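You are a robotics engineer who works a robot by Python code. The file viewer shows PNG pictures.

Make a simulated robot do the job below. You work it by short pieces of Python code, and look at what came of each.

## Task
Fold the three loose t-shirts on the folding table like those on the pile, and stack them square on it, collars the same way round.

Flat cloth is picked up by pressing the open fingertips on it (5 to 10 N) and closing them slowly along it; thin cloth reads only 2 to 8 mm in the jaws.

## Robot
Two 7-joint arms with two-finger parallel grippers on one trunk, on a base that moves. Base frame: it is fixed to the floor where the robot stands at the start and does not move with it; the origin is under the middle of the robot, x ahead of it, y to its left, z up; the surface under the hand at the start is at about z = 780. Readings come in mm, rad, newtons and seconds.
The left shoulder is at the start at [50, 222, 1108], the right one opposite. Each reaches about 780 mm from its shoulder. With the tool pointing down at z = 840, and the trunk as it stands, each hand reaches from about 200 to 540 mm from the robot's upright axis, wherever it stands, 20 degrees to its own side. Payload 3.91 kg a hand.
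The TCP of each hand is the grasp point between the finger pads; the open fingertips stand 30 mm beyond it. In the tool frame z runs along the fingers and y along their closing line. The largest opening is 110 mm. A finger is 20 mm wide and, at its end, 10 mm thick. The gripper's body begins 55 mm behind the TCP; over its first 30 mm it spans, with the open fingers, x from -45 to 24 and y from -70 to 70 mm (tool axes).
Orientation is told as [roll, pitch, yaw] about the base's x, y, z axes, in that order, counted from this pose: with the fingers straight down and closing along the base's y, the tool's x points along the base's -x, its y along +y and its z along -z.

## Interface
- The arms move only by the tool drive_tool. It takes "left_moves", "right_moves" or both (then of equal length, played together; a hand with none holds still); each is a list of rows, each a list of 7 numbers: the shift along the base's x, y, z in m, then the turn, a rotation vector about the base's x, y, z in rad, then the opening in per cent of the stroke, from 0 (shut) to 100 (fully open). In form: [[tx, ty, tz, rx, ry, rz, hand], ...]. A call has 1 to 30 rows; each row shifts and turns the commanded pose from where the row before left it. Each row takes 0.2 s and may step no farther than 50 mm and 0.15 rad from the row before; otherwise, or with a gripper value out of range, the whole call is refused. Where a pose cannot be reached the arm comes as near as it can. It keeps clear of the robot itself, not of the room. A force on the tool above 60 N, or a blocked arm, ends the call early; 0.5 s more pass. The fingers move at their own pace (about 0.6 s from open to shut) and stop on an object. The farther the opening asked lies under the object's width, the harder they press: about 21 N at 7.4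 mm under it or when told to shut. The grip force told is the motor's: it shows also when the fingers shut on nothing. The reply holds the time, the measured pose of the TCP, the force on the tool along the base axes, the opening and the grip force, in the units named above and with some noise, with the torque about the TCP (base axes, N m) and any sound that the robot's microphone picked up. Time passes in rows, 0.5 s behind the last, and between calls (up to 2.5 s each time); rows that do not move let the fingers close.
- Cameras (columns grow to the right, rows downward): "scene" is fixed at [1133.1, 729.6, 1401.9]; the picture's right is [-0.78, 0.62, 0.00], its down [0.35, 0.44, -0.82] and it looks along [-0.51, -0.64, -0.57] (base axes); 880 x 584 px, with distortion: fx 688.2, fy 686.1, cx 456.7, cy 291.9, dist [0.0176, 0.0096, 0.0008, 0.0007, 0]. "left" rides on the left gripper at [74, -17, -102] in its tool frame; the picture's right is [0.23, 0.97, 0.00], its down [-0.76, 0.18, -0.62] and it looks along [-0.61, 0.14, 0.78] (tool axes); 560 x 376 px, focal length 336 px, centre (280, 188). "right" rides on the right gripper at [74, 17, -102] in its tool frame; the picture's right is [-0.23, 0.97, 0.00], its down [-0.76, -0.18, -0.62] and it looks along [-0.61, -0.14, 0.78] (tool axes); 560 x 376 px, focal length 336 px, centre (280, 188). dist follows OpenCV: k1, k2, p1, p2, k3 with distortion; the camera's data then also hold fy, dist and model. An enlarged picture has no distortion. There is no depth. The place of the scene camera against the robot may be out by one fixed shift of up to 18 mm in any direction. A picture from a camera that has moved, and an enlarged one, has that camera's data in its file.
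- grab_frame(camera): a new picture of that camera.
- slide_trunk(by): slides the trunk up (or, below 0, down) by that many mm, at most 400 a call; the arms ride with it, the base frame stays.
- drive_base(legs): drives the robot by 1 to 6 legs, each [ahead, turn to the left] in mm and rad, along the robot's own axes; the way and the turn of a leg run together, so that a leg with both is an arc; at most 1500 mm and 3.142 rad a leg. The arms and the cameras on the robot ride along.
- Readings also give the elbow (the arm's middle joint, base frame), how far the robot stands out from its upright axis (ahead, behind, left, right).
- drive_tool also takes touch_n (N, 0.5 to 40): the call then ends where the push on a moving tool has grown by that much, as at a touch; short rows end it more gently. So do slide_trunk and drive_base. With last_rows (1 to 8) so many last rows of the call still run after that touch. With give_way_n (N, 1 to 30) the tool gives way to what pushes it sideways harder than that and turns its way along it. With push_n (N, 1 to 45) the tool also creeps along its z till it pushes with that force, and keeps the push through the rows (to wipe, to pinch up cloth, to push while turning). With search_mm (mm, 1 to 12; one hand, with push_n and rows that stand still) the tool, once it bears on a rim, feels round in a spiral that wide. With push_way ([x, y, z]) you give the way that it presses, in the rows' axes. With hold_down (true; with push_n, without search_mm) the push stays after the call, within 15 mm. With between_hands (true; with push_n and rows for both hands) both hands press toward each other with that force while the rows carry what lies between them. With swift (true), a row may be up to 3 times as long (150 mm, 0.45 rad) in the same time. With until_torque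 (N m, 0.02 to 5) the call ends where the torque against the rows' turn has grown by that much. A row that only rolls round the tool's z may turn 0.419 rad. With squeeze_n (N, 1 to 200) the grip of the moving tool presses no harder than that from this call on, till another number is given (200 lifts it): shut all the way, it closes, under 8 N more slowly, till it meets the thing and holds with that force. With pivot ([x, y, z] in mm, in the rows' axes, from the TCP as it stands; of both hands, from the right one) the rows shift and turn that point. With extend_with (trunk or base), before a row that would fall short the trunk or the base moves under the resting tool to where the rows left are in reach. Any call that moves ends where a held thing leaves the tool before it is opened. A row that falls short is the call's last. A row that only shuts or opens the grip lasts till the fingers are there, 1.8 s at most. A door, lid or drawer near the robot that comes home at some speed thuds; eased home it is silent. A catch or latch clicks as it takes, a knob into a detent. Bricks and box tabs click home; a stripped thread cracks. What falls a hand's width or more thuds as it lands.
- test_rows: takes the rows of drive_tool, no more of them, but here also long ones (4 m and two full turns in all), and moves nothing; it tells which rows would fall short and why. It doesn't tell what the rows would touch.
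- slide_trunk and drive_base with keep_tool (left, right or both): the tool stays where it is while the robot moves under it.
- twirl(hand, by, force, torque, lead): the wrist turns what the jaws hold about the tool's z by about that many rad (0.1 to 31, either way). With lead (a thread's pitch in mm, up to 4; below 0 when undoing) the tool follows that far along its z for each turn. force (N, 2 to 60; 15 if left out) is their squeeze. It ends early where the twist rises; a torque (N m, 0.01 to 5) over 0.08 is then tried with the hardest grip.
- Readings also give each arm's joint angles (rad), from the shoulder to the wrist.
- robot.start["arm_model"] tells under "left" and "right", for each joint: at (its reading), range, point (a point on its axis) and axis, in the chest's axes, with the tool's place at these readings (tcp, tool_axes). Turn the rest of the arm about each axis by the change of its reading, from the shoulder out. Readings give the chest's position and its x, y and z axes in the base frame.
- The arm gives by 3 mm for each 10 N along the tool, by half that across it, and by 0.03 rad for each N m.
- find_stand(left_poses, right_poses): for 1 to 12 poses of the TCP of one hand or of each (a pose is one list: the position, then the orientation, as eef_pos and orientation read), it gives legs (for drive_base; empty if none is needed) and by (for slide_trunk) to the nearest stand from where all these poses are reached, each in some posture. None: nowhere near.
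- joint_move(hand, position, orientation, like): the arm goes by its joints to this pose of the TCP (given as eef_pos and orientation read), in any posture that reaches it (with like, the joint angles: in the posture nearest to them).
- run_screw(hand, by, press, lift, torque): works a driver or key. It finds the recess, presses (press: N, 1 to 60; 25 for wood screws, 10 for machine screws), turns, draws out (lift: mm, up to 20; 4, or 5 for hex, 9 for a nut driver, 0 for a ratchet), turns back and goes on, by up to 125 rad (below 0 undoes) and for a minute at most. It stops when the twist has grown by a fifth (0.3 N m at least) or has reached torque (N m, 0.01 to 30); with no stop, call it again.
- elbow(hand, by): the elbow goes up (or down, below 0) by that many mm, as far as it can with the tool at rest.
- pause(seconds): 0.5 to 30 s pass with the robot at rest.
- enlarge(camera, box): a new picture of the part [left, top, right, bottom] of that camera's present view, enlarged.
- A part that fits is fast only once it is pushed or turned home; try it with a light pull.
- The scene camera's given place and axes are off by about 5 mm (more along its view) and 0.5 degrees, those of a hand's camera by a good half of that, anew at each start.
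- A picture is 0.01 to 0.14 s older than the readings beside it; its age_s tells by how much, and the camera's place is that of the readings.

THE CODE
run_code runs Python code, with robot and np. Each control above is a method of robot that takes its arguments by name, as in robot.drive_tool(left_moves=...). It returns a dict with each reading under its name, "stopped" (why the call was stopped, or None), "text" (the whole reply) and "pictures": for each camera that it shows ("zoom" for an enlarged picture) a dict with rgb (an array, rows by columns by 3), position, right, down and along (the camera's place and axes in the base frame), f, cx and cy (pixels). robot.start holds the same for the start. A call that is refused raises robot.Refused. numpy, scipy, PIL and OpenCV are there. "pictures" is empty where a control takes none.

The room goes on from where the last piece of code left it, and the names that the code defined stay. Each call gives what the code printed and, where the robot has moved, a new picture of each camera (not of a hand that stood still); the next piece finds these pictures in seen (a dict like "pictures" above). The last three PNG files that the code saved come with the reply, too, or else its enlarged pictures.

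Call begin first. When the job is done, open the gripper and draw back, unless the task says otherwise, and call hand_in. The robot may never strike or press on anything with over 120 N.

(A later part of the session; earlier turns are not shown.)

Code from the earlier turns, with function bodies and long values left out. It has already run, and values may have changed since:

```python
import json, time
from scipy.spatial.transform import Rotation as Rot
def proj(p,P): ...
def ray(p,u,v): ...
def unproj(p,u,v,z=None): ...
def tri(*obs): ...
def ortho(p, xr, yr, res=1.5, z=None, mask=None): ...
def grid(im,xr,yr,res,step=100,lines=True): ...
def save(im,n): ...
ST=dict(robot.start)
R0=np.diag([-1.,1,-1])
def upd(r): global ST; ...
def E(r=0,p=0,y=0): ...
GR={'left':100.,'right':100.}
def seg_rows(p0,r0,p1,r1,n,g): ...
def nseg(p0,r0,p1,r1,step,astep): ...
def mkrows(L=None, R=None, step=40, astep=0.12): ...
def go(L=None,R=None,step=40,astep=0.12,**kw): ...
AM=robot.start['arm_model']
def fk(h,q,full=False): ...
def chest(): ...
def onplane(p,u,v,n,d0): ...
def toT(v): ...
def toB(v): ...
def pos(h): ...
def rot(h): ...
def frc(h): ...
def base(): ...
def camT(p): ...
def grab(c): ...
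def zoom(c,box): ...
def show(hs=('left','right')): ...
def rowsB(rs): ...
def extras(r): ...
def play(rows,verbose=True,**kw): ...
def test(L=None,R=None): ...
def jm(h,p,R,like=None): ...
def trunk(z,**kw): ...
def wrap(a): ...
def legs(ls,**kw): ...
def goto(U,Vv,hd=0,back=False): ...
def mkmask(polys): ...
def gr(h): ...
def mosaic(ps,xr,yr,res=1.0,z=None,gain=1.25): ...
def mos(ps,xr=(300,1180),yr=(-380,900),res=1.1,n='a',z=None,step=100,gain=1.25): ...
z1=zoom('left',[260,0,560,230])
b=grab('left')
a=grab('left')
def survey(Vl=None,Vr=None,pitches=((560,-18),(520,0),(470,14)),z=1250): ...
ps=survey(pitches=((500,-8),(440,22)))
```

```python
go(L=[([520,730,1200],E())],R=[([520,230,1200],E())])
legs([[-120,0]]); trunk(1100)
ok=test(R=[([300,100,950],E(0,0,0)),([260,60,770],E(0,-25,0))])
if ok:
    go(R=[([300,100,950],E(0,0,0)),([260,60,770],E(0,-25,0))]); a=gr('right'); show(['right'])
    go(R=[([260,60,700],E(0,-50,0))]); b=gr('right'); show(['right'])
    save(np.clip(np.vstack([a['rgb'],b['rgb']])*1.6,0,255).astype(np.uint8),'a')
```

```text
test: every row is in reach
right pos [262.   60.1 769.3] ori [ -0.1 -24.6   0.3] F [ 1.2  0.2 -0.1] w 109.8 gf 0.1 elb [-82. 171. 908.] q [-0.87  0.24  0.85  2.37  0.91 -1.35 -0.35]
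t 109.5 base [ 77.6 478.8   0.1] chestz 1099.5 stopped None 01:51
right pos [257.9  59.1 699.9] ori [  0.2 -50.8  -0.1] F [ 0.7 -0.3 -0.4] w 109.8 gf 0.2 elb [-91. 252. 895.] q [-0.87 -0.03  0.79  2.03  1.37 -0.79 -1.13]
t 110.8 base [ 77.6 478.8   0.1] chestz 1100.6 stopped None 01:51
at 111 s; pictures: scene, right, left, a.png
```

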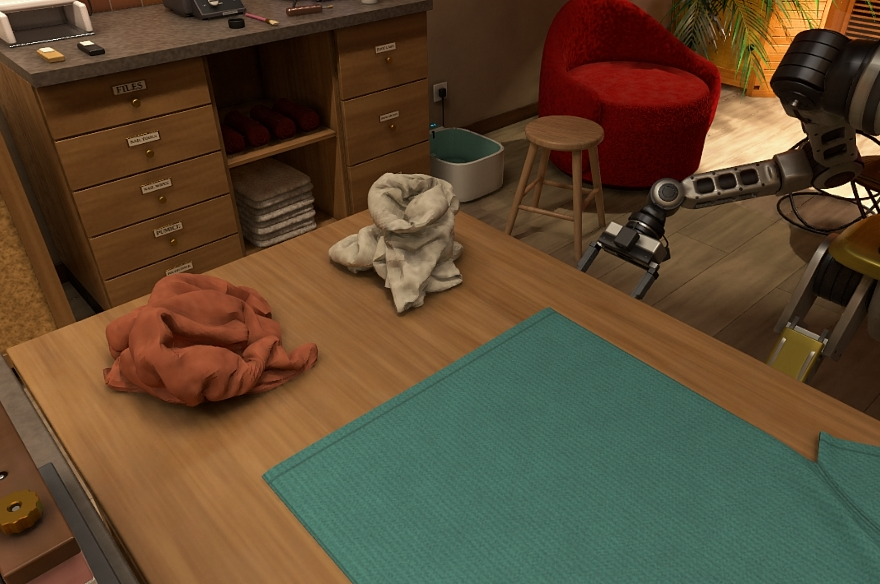

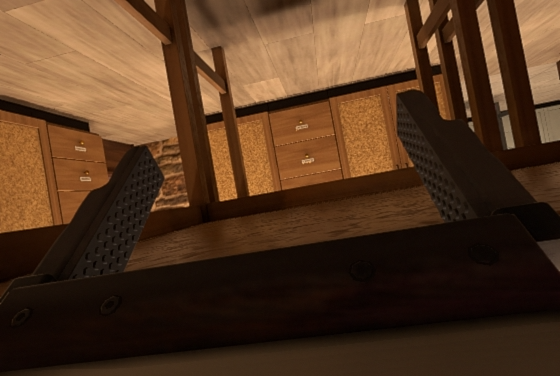

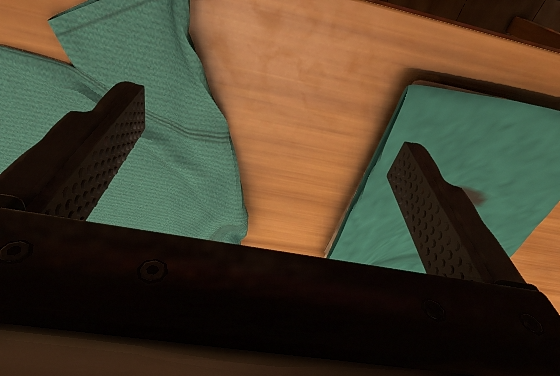

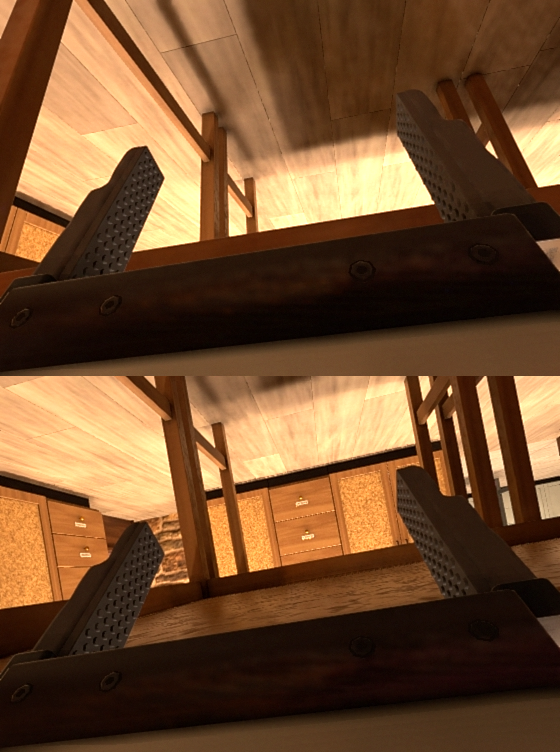

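```python
print('legs',[unproj(a,*q,0).round(0) for q in [(448,83),(474,77),(209,114),(250,180)]])
for U in (370,390,410): print('near apron bottom',U,onplane(a,200,241,[1,0,0],U),onplane(a,400,210,[1,0,0],U))
for U in (1090,1110): print('far apron',onplane(b,300,186,[1,0,0],U),onplane(b,300,205,[1,0,0],U))
go(R=[([260,60,790],E(0,-25,0)),([300,100,950],E(0,0,0)),([420,200,1080],E(0,0,0))]); show()
from scipy.optimize import least_squares
LO={h:np.array(AM[h]['range'])[:,0] for h in AM}; HI={h:np.array(AM[h]['range'])[:,1] for h in AM}
def rel(p,R,b=None,cz=None):
    b=base() if b is None else b; cz=ST['chest position'][2] if cz is None else cz
    Rb=Rot.from_euler('z',b[2],degrees=True)
    return Rb.inv().apply(np.asarray(p,float)-[b[0],b[1],cz]),(Rb.inv()*R).as_matrix()@R0
def wdist(h,p,R,b=None,cz=None):
    P,T=rel(p,R,b,cz); return np.linalg.norm(P-190*T[:,2]-[50,222 if h=='left' else -222,0])
def ik(h,p,R,q0=None,b=None,cz=None,qn=None):
    P,T=rel(p,R,b,cz); q0=np.array(ST[h+'_joint angles']) if q0 is None else np.array(q0,float)
    qn=q0 if qn is None else np.array(qn)
    mid=(LO[h]+HI[h])/2; hw=(HI[h]-LO[h])/2
    def f(q):
        p_,t_=fk(h,q); return np.r_[(p_-P),200*Rot.from_matrix(t_@T.T).as_rotvec(),0.5*(q-qn),2*((q-mid)/hw)**5]
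    r=least_squares(f,np.clip(q0,LO[h]+.03,HI[h]-.03),bounds=(LO[h]+.02,HI[h]-.02),max_nfev=60)
    return r.x,float(np.linalg.norm(r.fun[:6]))
def tipP(p,R):
    # TCP for a fingertip contact point p (lowest edge of the tilted tip on the surface)
    T=R.as_matrix()@R0; return np.asarray(p,float)-30*T[:,2]+np.array([0,0,10*abs(T[2,0])])
B=(105,250,-50)
for h,p,R in [('left',[965,125,782],E(0,-32,0)),('left',[965,0,800],E(0,-40,0)),('right',[505,125,782],E(0,0,0)),('right',[505,0,800],E())]:
    q,e=ik(h,tipP(p,R),R,[0.5,1.2,-0.5,1.2,1.8,-1.2,0.5],B,1050); print(h,p,round(wdist(h,tipP(p,R),R,B,1050)),q,round(e,1))
```

```text
legs [array([1174.,  564.,    0.]), array([1171.,  652.,    0.]), array([1066., -303.,    0.]), array([1599., -303.,    0.])]
near apron bottom 370 [370. -21. 750.] [370. 120. 752.]
near apron bottom 390 [390. -30. 743.] [390. 124. 744.]
near apron bottom 410 [410. -39. 735.] [410. 128. 737.]
far apron [1090.   -3.  690.] [1090.  -13.  743.]
far apron [1110.   -5.  690.] [1110.  -15.  744.]
  > right hand out of reach, approached as far as the arm can: row 6 (row 6: joint 4 at its end (1 is at the shoulder); short by 12.0 mm and 0.035 rad)
left pos [ 398.5  729.6 1061.3] ori [ 0.1  0.2 -0.1] F [-0.1 -0.1 -0.1] w 109.5 gf 0.1 elb [ 238.  960. 1191.] q [ 2.27  1.12 -1.8   2.15  2.04 -1.75  1.03]
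right pos [273.4  72.4 843.3] ori [ -0.1 -16.6  -0.2] F [-0.8 -0.3 -0.1] w 109.8 gf 0.1 elb [-50.  93. 922.] q [-0.83  0.52  0.96  2.51  1.04 -1.68 -0.01]
t 112.6 base [ 77.6 478.8   0.1] chestz 1101.1 stopped None 01:52
left [965, 125, 782] 593 [ 1.37  0.53 -0.93  0.15  0.72 -0.98  0.56] 4.5
left [965, 0, 800] 631 [ 1.36  0.31 -0.45  0.14  0.02 -0.86  0.8 ] 35.7
right [505, 125, 782] 543 [ 1.41 -0.38 -1.57  1.14  1.41 -1.48  0.65] 23.6
right [505, 0, 800] 543 [ 1.51 -0.3  -1.59  0.91  1.52 -1.53  0.34] 0.1
at 113 s; pictures: scene, right
```

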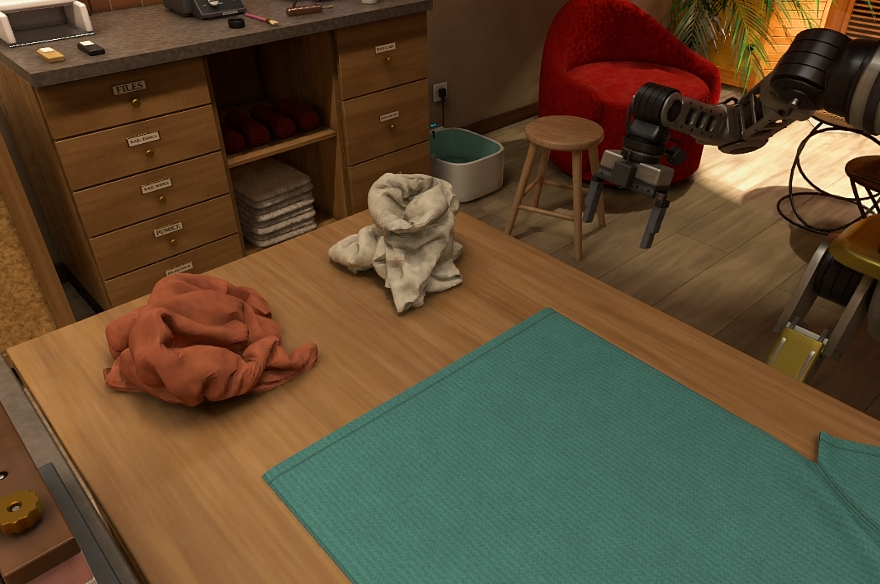

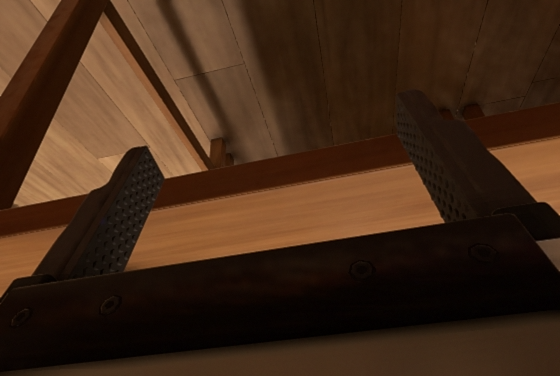

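```python
QH=[1.9,0.8,-1.7,1.8,1.9,-1.6,0.9]
def B2T(f,l,z,b=None):
    b=base() if b is None else b; a=np.radians(b[2])
    return np.array([b[0]+f*np.cos(a)-l*np.sin(a),b[1]+f*np.sin(a)+l*np.cos(a),z])
trunk(1240)
jm('right',B2T(400,-230,1150),E(0,0,base()[2]),like=QH)
go(L=[(B2T(400,230,1150),E(0,0,base()[2]))]); show()
goto(95,20,0,back=True); legs([[222-base()[0],0]]); show()
```

```text
left pos [ 478.1  709.3 1149.3] ori [ 0.1  0.2 -0.1] F [-0.3 -1.3 -0.3] w 109.5 gf 0.1 elb [ 296.  929. 1329.] q [ 2.07  0.93 -1.85  1.92  1.89 -1.6   0.94]
right pos [ 477.4  249.4 1150.1] ori [ 0.2 -0.1  0.3] F [ 0.4 -0.   0.6] w 109.8 gf 0.1 elb [ 302.   23. 1299.] q [ 1.92  0.97 -1.66  1.93  1.83 -1.69  0.97]
t 121.8 base [ 77.6 478.8   0.1] chestz 1239.2 stopped None 01:53
  > stops so far: 1 | stopped in leg 1: the robot was blocked (the scanner: something stands in the base's way); the commanded pose is now the measured one
  STOP stopped in leg 1: the robot was blocked (the scanner: something stands in the base's way); the commanded pose is now the measured one
left pos [ 613.7  250.1 1149.4] ori [ 0.   0.1 -0.2] F [-0.5  0.3 -0.3] w 109.5 gf 0.0 elb [ 426.  472. 1323.] q [ 2.07  0.93 -1.85  1.92  1.89 -1.6   0.94]
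right pos [ 610.5 -207.9 1150. ] ori [ 0.2  0.  -0.3] F [-1.2 -0.2 -0.2] w 109.8 gf 0.1 elb [ 433. -437. 1299.] q [ 1.92  0.97 -1.65  1.94  1.83 -1.69  0.98]
t 138.0 base [208.   21.8   0.3] chestz 1240.1 stopped stopped in leg 1: the robot was blocked (the scanner: something stands in the base's way); the commanded pose is now the measured one 01:53
at 138 s; pictures: scene, right, left
```

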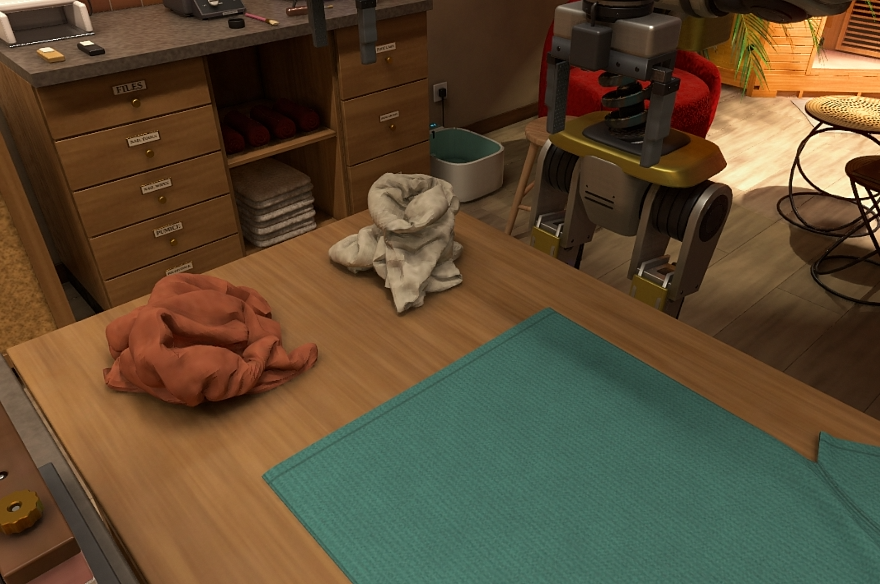

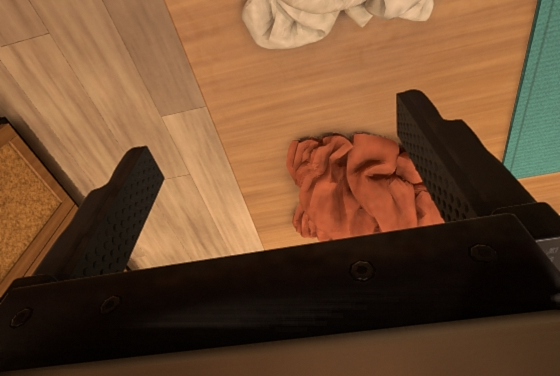

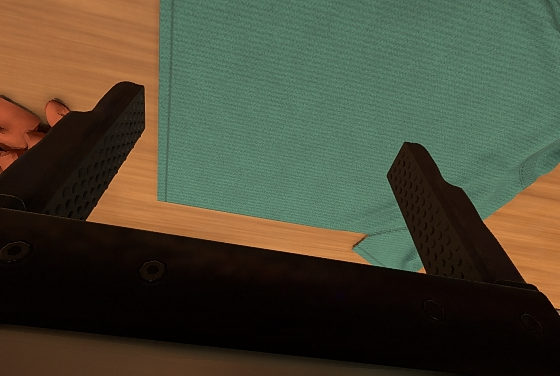

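```python
def tip(h):
    T=rot(h).as_matrix()@R0; return pos(h)+30*T[:,2]-np.array([0,0,10*abs(T[2,0])])
def TP(x,y,z,R,g=None): return (tipP([x,y,z],R),R,g)
def gos(L=None,R=None,**kw):
    rows=mkrows(L,R,1000,3)
    r=robot.test_rows(**{h+'_moves':rowsB(rows[h]) for h in rows})
    if 'every row is in reach' not in r['text']:
        print('NOT MOVED',r['text']); raise RuntimeError('reach')
    return go(L,R,**kw)
def close(hs,push=7,n=7,pre=3,post=1):
    rows={h:[[0,0,0,0,0,0,GR[h]]]*pre+[[0,0,0,0,0,0,float(g)] for g in np.linspace(GR[h],0,n+1)[1:]]+[[0,0,0,0,0,0,0]]*post for h in hs}
    r=play(rows,push_n=push,push_way=[0,0,-1])
    for h in hs: print(' ',h,'tip',tip(h).round(1),'w',ST[h+'_gripper_width'],'F',frc(h).round(1))
    return r
trunk(1070)
RL=E(0,-30,0); RR=E(0,-5,0)
gos(L=[TP(905,118,840,RL,50)],R=[TP(508,122,980,RR,50)])
gos(R=[TP(508,122,840,RR,50)]); show()
```

```text
> stops so far: 1
  > stops so far: 1
  > stops so far: 1
left pos [890.2 118.9 871.8] ori [ -0.  -30.    0.1] F [ 0.3 -0.   0.1] w 55.2 gf 0.0 elb [ 555.  272. 1083.] q [ 1.65  0.15 -1.9   0.83  1.48 -0.98  0.78]
right pos [505.2 122.3 870.3] ori [-0.1 -5.1 -0.1] F [-0.2 -0.6  0.6] w 54.8 gf 0.1 elb [ 541. -149. 1142.] q [ 1.84 -0.1  -1.8   1.8   1.7  -1.29  1.87]
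t 144.5 base [208.   21.8   0.3] chestz 1067.1 stopped None 01:53
at 145 s; pictures: scene, right, left
```

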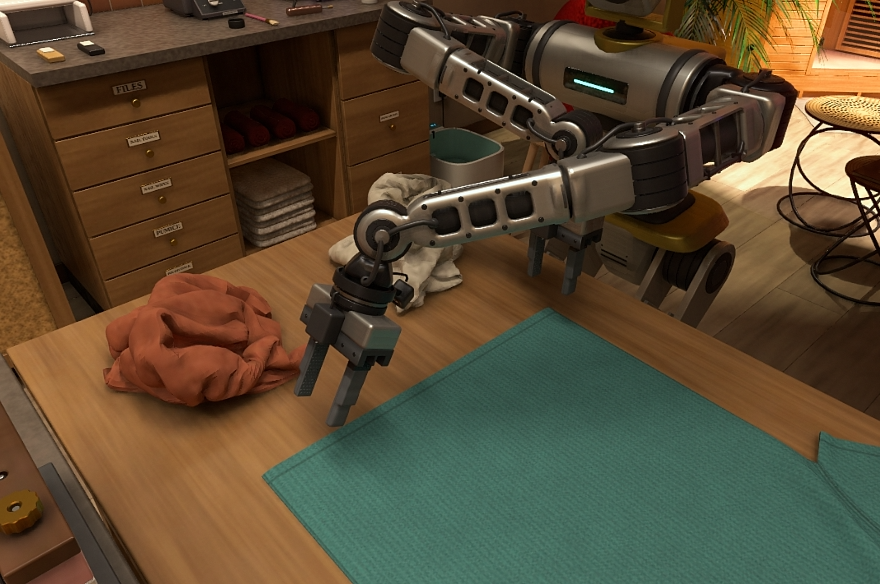

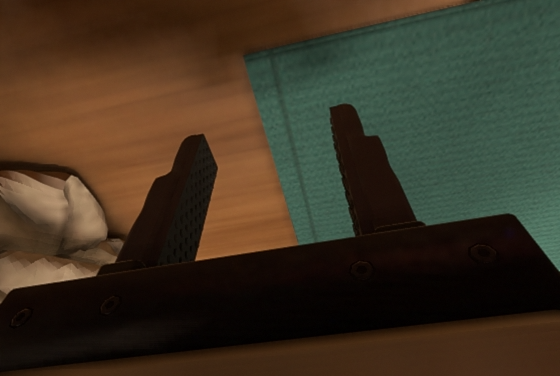

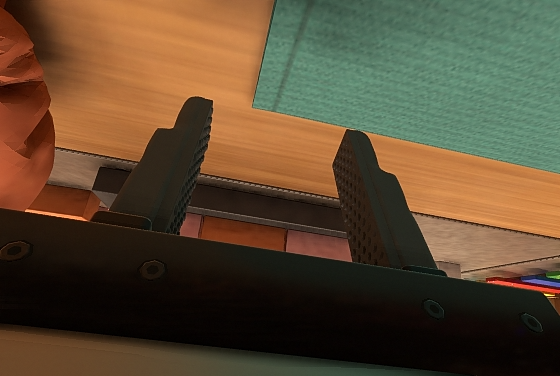

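```python
print('corner',unproj(camT(seen['left']),252,108,782),unproj(camT(seen['right']),244,55,782))
RL=E(0,-38,0)
gos(L=[TP(945,122,820,RL,50),TP(945,122,787,RL,50)],R=[TP(508,126,820,RR,50),TP(508,126,787,RR,50)],step=25); show()
t0=time.time(); close(['left','right']); print(time.time()-t0)
```

```text
corner [982.22 105.4  782.  ] [492.51 106.66 782.  ]
  > stops so far: 1
left pos [924.5 120.7 815.7] ori [  0.3 -37.8  -0. ] F [ 0.2 -0.1  0. ] w 55.2 gf 0.0 elb [ 557.  239. 1035.] q [ 1.48  0.04 -1.91  0.57  1.36 -0.77  0.75]
right pos [506.8 124.9 817.4] ori [-0.1 -5.1 -0.1] F [0.4 1.1 0. ] w 54.8 gf 0.0 elb [ 550. -136. 1111.] q [ 1.74 -0.15 -1.9   1.76  1.59 -1.22  1.9 ]
t 145.8 base [208.   21.8   0.3] chestz 1067.2 stopped None 01:54
  > stops so far: 1
  left tip [945.  121.1 780.7] w 7.5 F [-0.3  1.1  6.5]
  right tip [509.1 128.2 782.4] w 7.1 F [0.8 2.1 6.2]
53.52452111244202
at 153 s; pictures: scene, right, left
```

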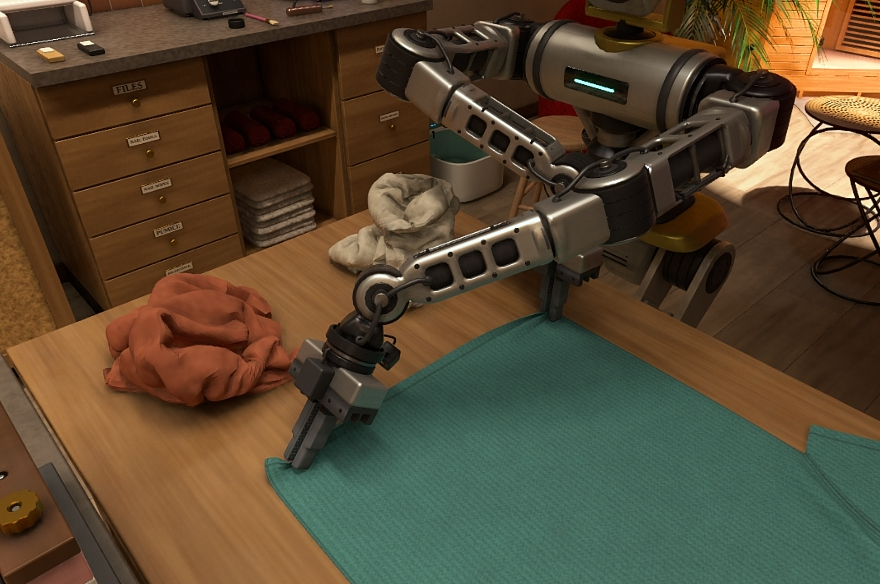

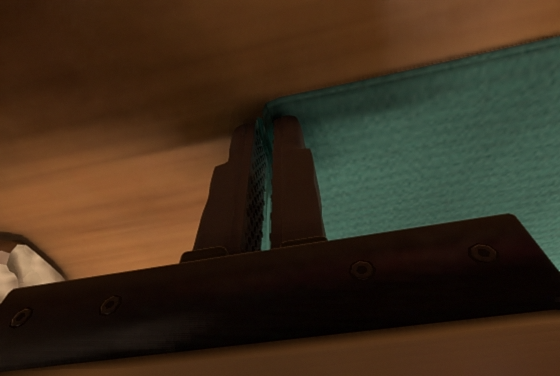

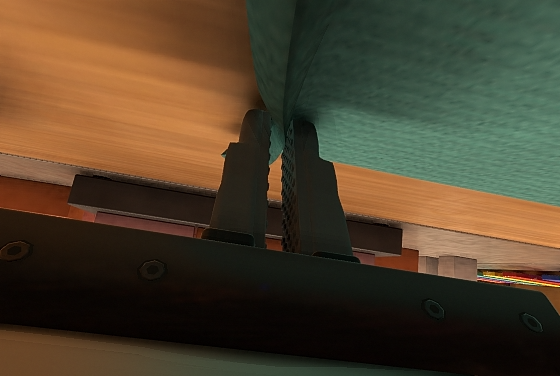

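```python
gos(L=[TP(945,110,795,RL,0),TP(945,45,795,RL,0),TP(945,40,785,RL,0)],R=[TP(506,116,795,RR,0),TP(506,50,795,RR,0),TP(506,45,785,RR,0)],step=15)
a=grab('scene')
go(L=[(None,None,35)],R=[(None,None,35)])
gos(L=[TP(940,45,830,RL,35),TP(800,180,1000,E(0,-15,0),100)],R=[TP(506,45,830,RR,35),TP(520,45,1000,E(),100)],step=30)
trunk(1240)
gos(L=[([640,480,1250],E(0,0,20))],R=[([600,0,1250],E(0,0,30))]); ps=[gr('left'),gr('right')]
gos(L=[([580,560,1250],E(0,20,20))],R=[([560,0,1250],E(0,20,20))]); ps+=[gr('left'),gr('right')]
mos(ps,yr=(-100,1000),res=1.0); save(a['rgb'],'b')
```

```text
NOT MOVED left hand would fall short: row 2, 3 (row 2: the arm is stretched; short by 19.0 mm and 0.0 rad; no clear posture reaches the last pose from here; it does with the base 100.0 mm ahead and 0.0 to the left; with extend_with the robot looks for a place from which the rows are in reach)
Traceback (most recent call last):
  File "code28", line 1, in <module>
    gos(L=[TP(945,110,795,RL,0),TP(945,45,795,RL,0),TP(945,40,785,RL,0)],R=[TP(506,116,795,RR,0),TP(506,50,795,RR,0),TP(506,45,785,RR,0)],step=15)
    ~~~^^^^^^^^^^^^^^^^^^^^^^^^^^^^^^^^^^^^^^^^^^^^^^^^^^^^^^^^^^^^^^^^^^^^^^^^^^^^^^^^^^^^^^^^^^^^^^^^^^^^^^^^^^^^^^^^^^^^^^^^^^^^^^^^^^^^^^^^^^^
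  File "code26", line 8, in gos
    print('NOT MOVED',r['text']); raise RuntimeError('reach')
                                  ^^^^^^^^^^^^^^^^^^^^^^^^^^^
RuntimeError: reach
at 153 s; pictures: scene
```

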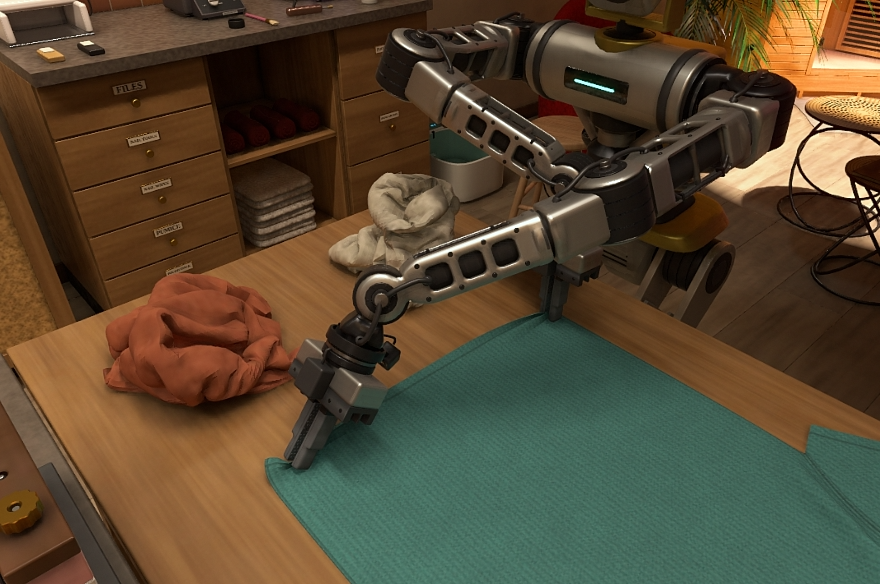

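```python
RL2=E(0,-44,-14)
gos(L=[TP(945,110,795,RL,0),TP(938,45,795,RL2,0),TP(938,40,785,RL2,0)],R=[TP(506,116,795,RR,0),TP(500,50,795,RR,0),TP(500,45,785,RR,0)],step=15)
a=grab('scene')
go(L=[(None,None,35)],R=[(None,None,35)])
gos(L=[TP(930,45,830,RL2,35),TP(780,180,1000,E(0,-15,0),100)],R=[TP(500,45,830,RR,35),TP(520,45,1000,E(),100)],step=30)
trunk(1240)
gos(L=[([640,480,1250],E(0,0,20))],R=[([600,0,1250],E(0,0,30))]); ps=[gr('left'),gr('right')]
gos(L=[([580,560,1250],E(0,20,20))],R=[([560,0,1250],E(0,20,20))]); ps+=[gr('left'),gr('right')]
mos(ps,yr=(-100,1000),res=1.0); save(a['rgb'],'b')
```

```text
> stops so far: 1
  > stops so far: 1
  > stops so far: 1
  > stops so far: 1
  > stops so far: 1
NOT MOVED left hand would fall short: row 1 (row 1: joint 3, 6 at its end (1 is at the shoulder); short by 23.0 mm and 0.087 rad; another posture of the arm reaches the last pose; with extend_with the robot looks for a place from which the rows are in reach)
Traceback (most recent call last):
  File "code29", line 8, in <module>
    gos(L=[([580,560,1250],E(0,20,20))],R=[([560,0,1250],E(0,20,20))]); ps+=[gr('left'),gr('right')]
    ~~~^^^^^^^^^^^^^^^^^^^^^^^^^^^^^^^^^^^^^^^^^^^^^^^^^^^^^^^^^^^^^^^
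  File "code26", line 8, in gos
    print('NOT MOVED',r['text']); raise RuntimeError('reach')
                                  ^^^^^^^^^^^^^^^^^^^^^^^^^^^
RuntimeError: reach
at 165 s; pictures: scene, right, left
```

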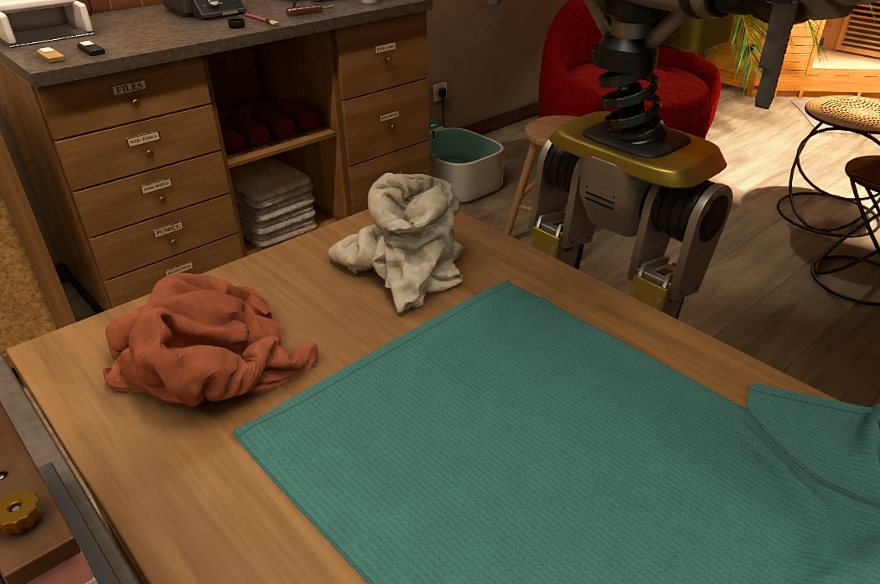

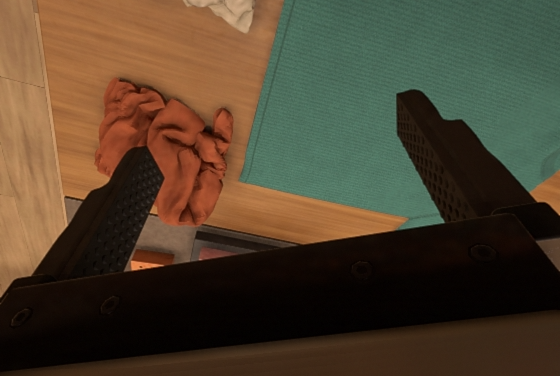

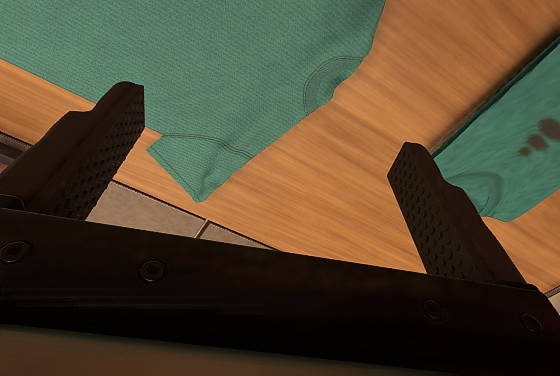

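```python
def extras(r):
    e=[l for l in r['text'].split('\n') if not any(l.startswith(k) for k in ('time','left_','right_','trunk travel','robot x','stands out','chest','left joints allow','right joints allow','stops so far'))]
    if e: print('  >',' | '.join(e))
def home(z=1150,f=400,l=230):
    hd=base()[2]; go(L=[(B2T(f,l,z),E(0,0,hd),100)],R=[(B2T(f,-l,z),E(0,0,hd),100)])
def stand(U,Vv,hd=0,Ub=100):
    # back off, run along the table, come in again
    b=base()
    if abs(Vv-b[1])>15 or abs(hd-b[2])>3:
        if b[0]>Ub+15:
            legs([[-(b[0]-Ub)/np.cos(np.radians(b[2])),0]]); b=base()
        d=max(0,(U-Ub))/np.cos(np.radians(hd)); U1=U-d*np.cos(np.radians(hd)); V1=Vv-d*np.sin(np.radians(hd))
        if np.hypot(U1-b[0],V1-b[1])>15: goto(U1,V1,hd)
        else: legs([[0,wrap(hd-b[2])]])
    b=base(); d=(U-b[0])/np.cos(np.radians(b[2]))
    if abs(d)>6: legs([[d,0]])
    print('base',base().round(1))
def survey(n='a',yr=None,res=1.0,poses=((430,-14,200),(330,20,230),(260,22,130)),z=1250,ret=False):
    b=base(); ps=[]
    for f,pt,l in poses:
        go(L=[(B2T(f,l,z),E(0,pt,b[2]),100)],R=[(B2T(f,-l,z),E(0,pt,b[2]),100)],step=50,astep=0.15); ps+=[gr('left'),gr('right')]
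    yr=(int(b[1]-560),int(b[1]+560)) if yr is None else yr
    mos(ps,yr=yr,res=res,n=n); return ps
home(); stand(195,350); ps=survey(); show()
```

```text
base [191.3 357.8   1. ]
left pos [ 450.4  492.2 1247.6] ori [-0.1 22.1  1.3] F [-0.1  0.2  0.6] w 110.0 gf 0.0 elb [ 420.  760. 1390.] q [ 2.26  0.72 -1.7   2.01  2.56 -1.76  1.34]
right pos [ 453.1  232.  1249.9] ori [-0.1 22.1  0.6] F [0.4 0.7 0.3] w 110.0 gf 0.0 elb [ 435.  -41. 1396.] q [ 2.27  0.68 -1.71  1.99  2.57 -1.74  1.33]
t 183.7 base [191.8 357.8   1. ] chestz 1239.2 stopped None 02:00
at 184 s; pictures: scene, right, left, a.png
```

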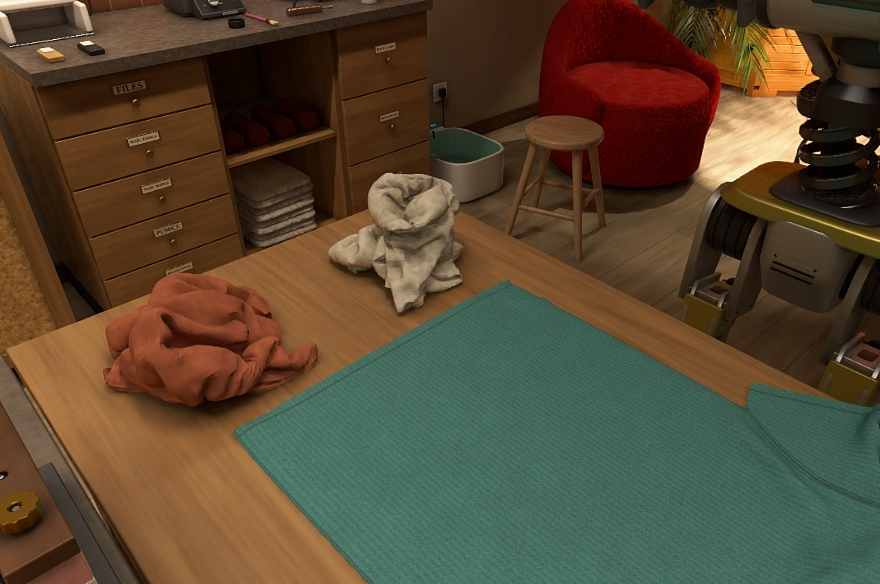

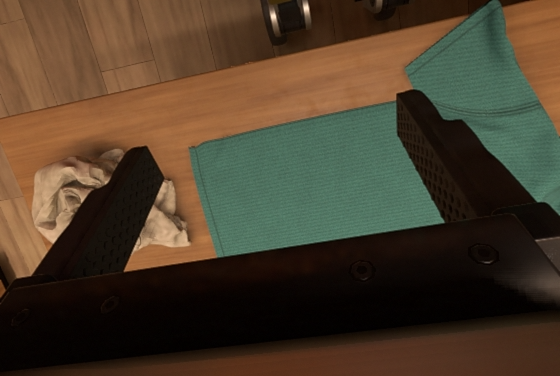

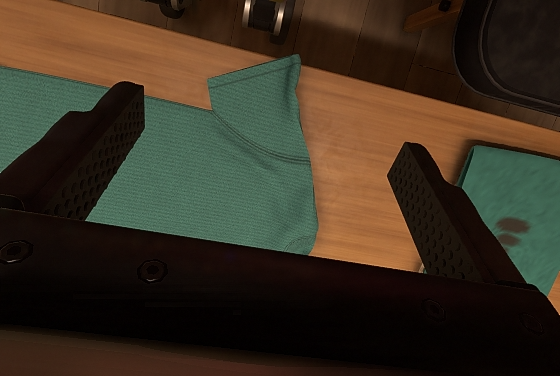

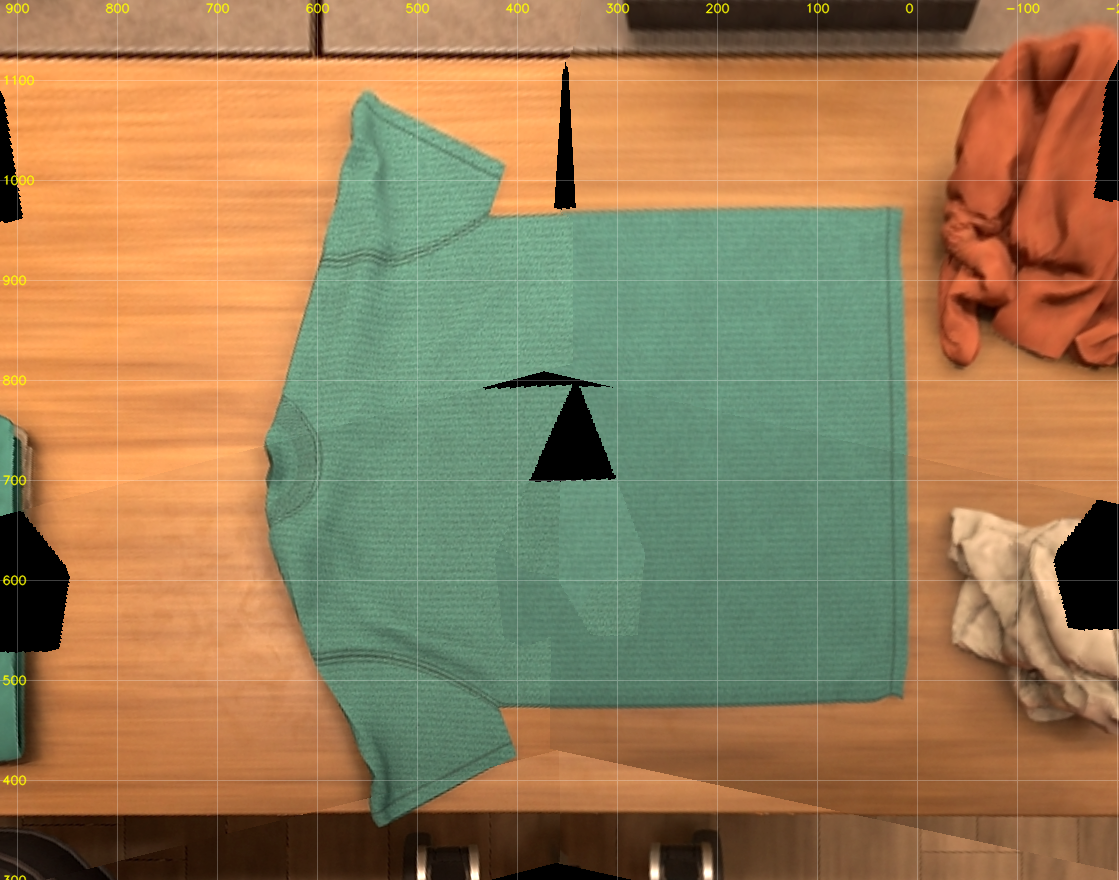

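```python
home(); trunk(1070)
RL=E(0,-35,0); RR=E(0,0,0)
def pinch(L=None,R=None,w=50,z=782,push=7,hi=45,pre=None):
    # L,R: (x,y,Rot[,z])
    W={}
    for k,a in (('L',L),('R',R)):
        if a is not None:
            zz=a[3] if len(a)>3 else z
            W[k]=[TP(a[0],a[1],zz+hi,a[2],w)]
    gos(**W); W={}
    for k,a in (('L',L),('R',R)):
        if a is not None:
            zz=a[3] if len(a)>3 else z
            W[k]=[TP(a[0],a[1],zz+5,a[2],w)]
    gos(**W,step=25)
    return close([h for h,a in (('left',L),('right',R)) if a is not None],push=push,n=5,pre=2)
pinch(L=(890,495,RL),R=(550,495,RR),w=45)
gos(L=[TP(890,495,870,RL,0),TP(890,495,980,RL,0)],R=[TP(550,495,870,RR,0),TP(550,495,980,RR,0)],step=25); show()
```

```text
left tip [891.2 493.6 781.6] w 4.1 F [-0.4 -0.7  5.5]
  right tip [550.9 494.9 781.2] w 4.7 F [-0.4 -1.2  8.6]
left pos [ 872.5  496.1 1005.6] ori [  0.2 -34.4  -0. ] F [-0.9  0.1 -0.5] w 4.0 gf 7.4 elb [ 519.  647. 1144.] q [ 1.82  0.29 -1.76  0.94  1.46 -1.14  0.7 ]
right pos [ 550.3  495.5 1006.8] ori [-0.3  0.3  0.2] F [ 0.7 -0.6 -0.1] w 4.6 gf 5.3 elb [ 509.  212. 1190.] q [ 1.98 -0.19 -1.61  1.29  1.99 -1.58  1.48]
t 202.8 base [191.8 357.8   1. ] chestz 1074.8 stopped None 02:04
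at 203 s; pictures: scene, right, left
```

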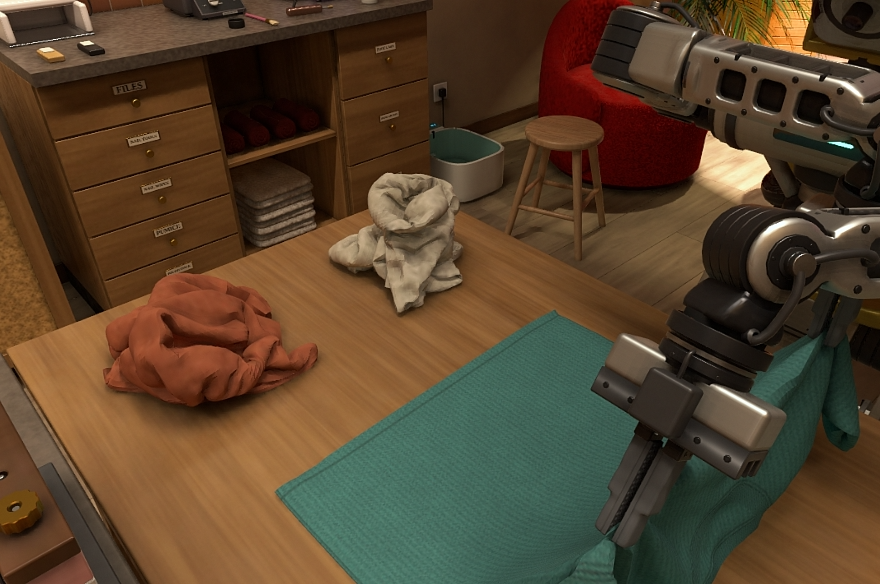

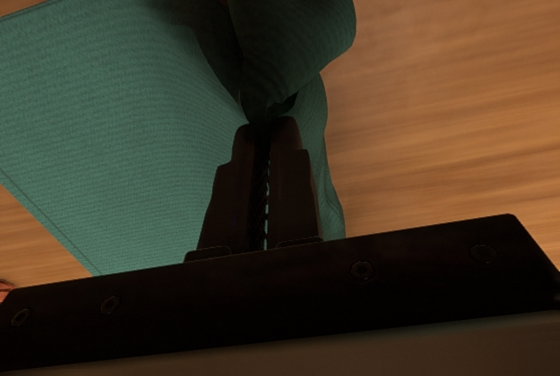

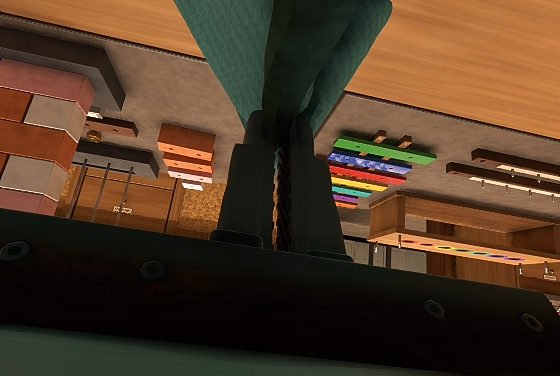

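```python
save(zoom('scene',[600,250,880,584])['rgb'],'b')
RL2=E(0,-38,-8)
gos(L=[TP(880,450,960,RL,0),TP(870,370,880,RL,0),TP(860,290,800,RL2,0),TP(860,285,790,RL2,0)],R=[TP(540,450,960,RR,0),TP(530,370,880,RR,0),TP(520,290,800,RR,0),TP(520,285,790,RR,0)],step=20); show()
go(L=[(None,None,30)],R=[(None,None,30)])
gos(L=[TP(850,285,870,RL2,30),TP(720,450,1000,E(0,-15,0),100)],R=[TP(520,285,870,RR,30),TP(560,200,1000,E(),100)],step=40)
trunk(1240); ps=survey()
```

```text
left pos [840.9 288.3 820.4] ori [  0.2 -38.3  -7.9] F [-0.2  0.8  0.8] w 4.0 gf 7.2 elb [ 524.  505. 1039.] q [ 1.48 -0.2  -1.89  0.68  1.18 -0.87  0.99]
right pos [518.9 285.6 821.1] ori [-0.1 -0.3 -0.2] F [ 0.1 -0.   2.3] w 5.2 gf 6.2 elb [ 514.   12. 1112.] q [ 1.74  0.48 -1.95  2.12  1.53 -1.24  1.64]
t 209.3 base [191.8 357.8   1. ] chestz 1069.7 stopped None 02:05
at 220 s; pictures: scene, right, left, b.png, a.png
```

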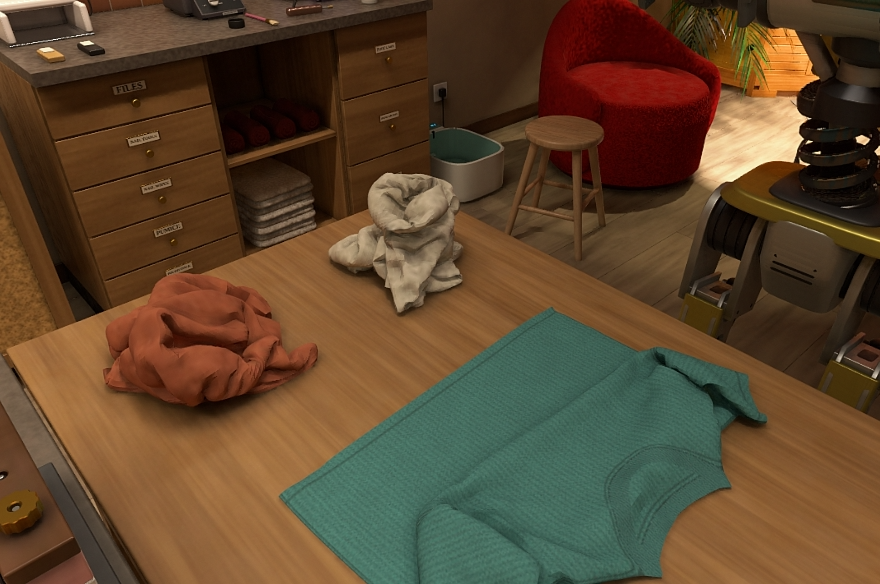

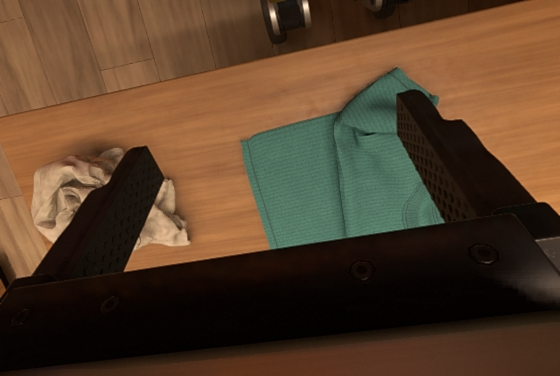

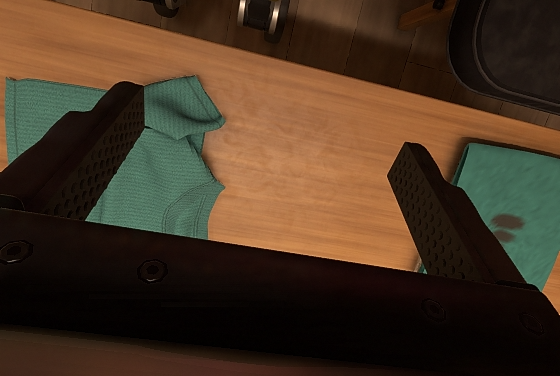

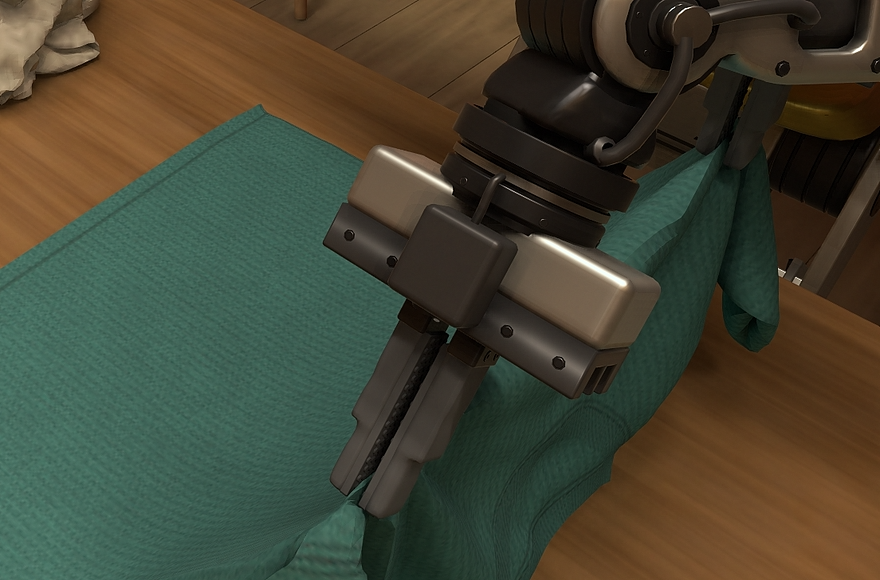

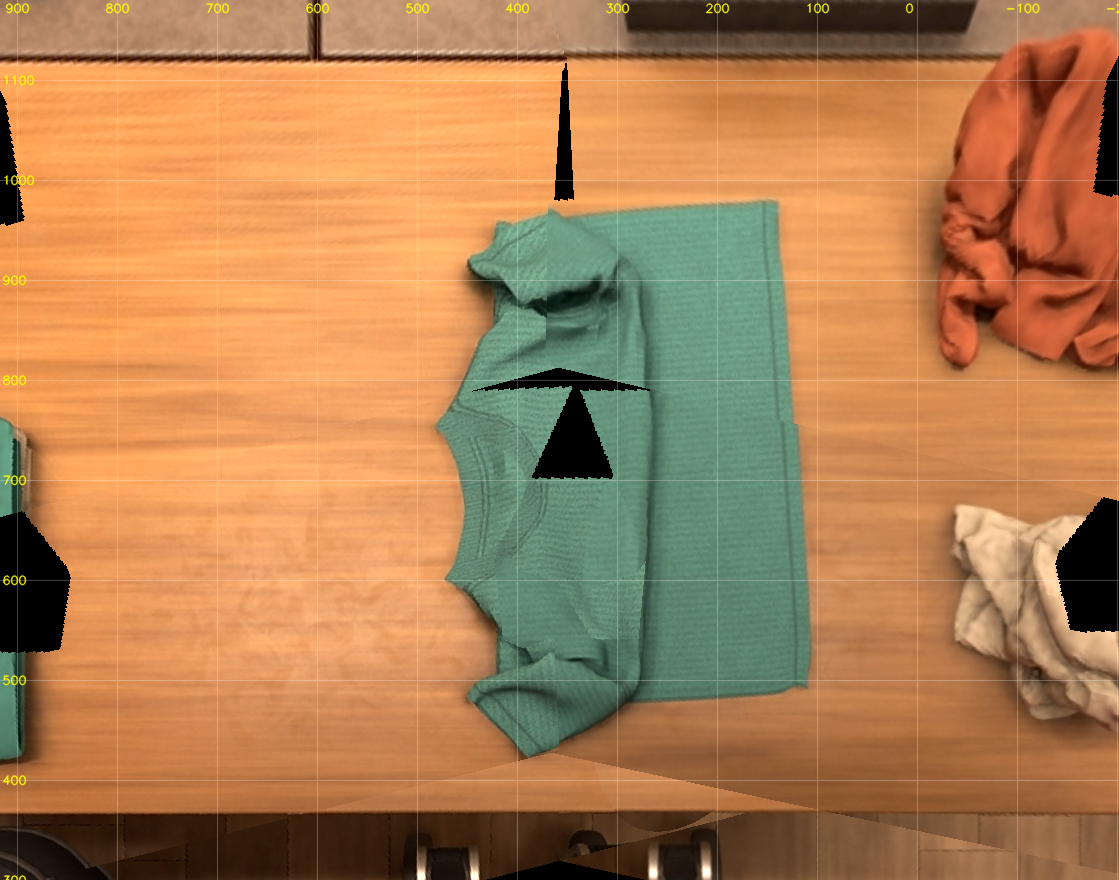

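```python
home(); stand(198,545)
go(L=[([480,560,1050],E(0,0,-10))],R=[([620,330,1050],E(0,0,20))])
a=gr('left'); b=gr('right')
mos([a,b],xr=(400,1020),yr=(200,620),res=0.7,step=50,z=788); show()
```

```text
base [195.2 539.9   0.3]
left pos [ 480.5  561.2 1051. ] ori [ -0.1   0.2 -10.1] F [-0.4  0.8 -0.4] w 110.0 gf 0.1 elb [ 519.  831. 1328.] q [ 1.91  0.29 -1.86  2.16  1.75 -1.24  1.62]
right pos [ 618.6  332.1 1050.7] ori [-0.   0.1 19.8] F [-0.1 -0.2  0.1] w 109.9 gf 0.1 elb [ 443.  104. 1293.] q [ 1.86  0.87 -1.94  1.9   1.7  -1.38  0.64]
t 235.1 base [195.6 540.    0.3] chestz 1240.7 stopped None 02:06
at 235 s; pictures: scene, right, left, a.png
```

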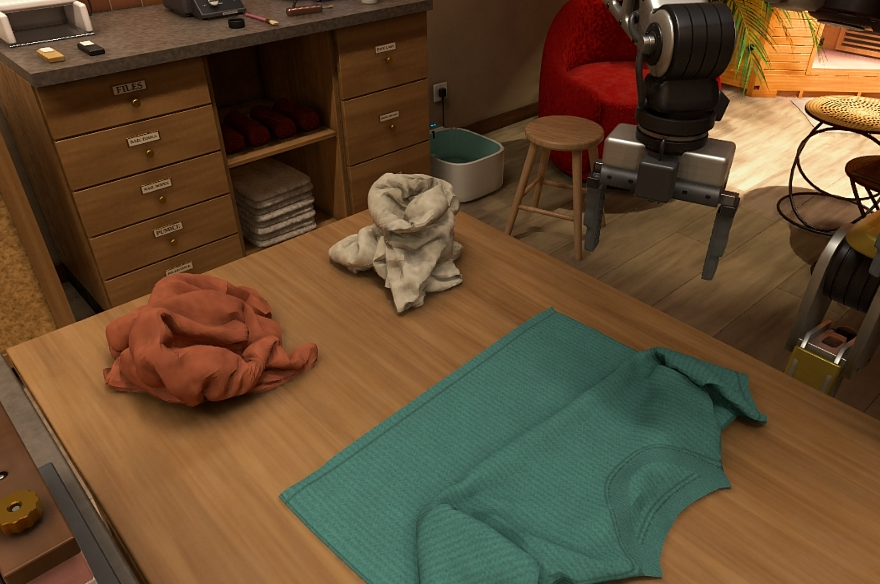

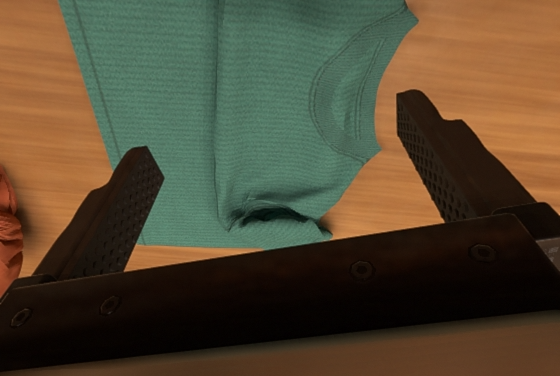

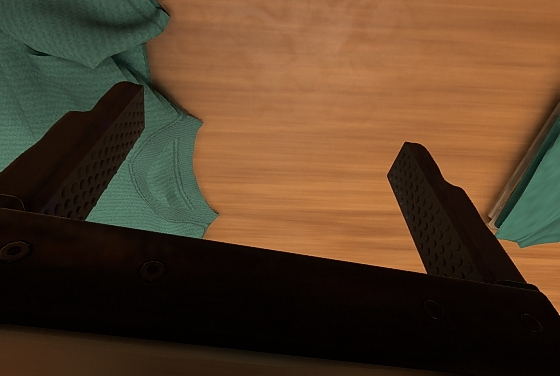

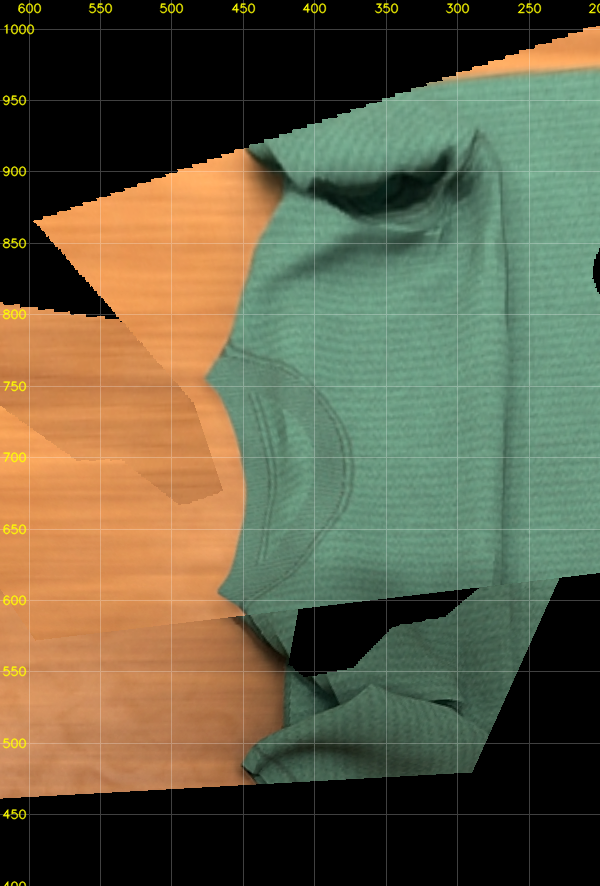

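```python
trunk(1070)
RL=E(0,-15,0); RR=E(0,-5,0)
gos(R=[TP(793,446,900,RR,26)])
pinch(L=(603,450,RL),R=(793,446,RR),w=26)
show()
```

```text
left tip [603.3 448.4 782.5] w 0.1 F [ 0.4 -1.4  7. ]
  right tip [793.4 445.3 781.9] w 0.1 F [-1.  -0.8  8.5]
left pos [595.5 448.5 814.1] ori [ -0.3 -15.1   0.3] F [ 0.4 -1.4  7. ] w 0.1 gf 12.8 elb [ 536.  713. 1118.] q [ 1.75 -0.12 -2.    1.57  1.48 -1.15  1.73]
right pos [790.8 445.2 812.7] ori [ 0.2 -5.   0.1] F [-1.  -0.8  8.5] w 0.1 gf 12.8 elb [ 541.  286. 1068.] q [ 1.57  0.18 -1.88  0.87  1.72 -1.26  0.68]
t 245.3 base [195.6 540.    0.3] chestz 1072.3 stopped None 02:07
at 245 s; pictures: scene, right, left
```

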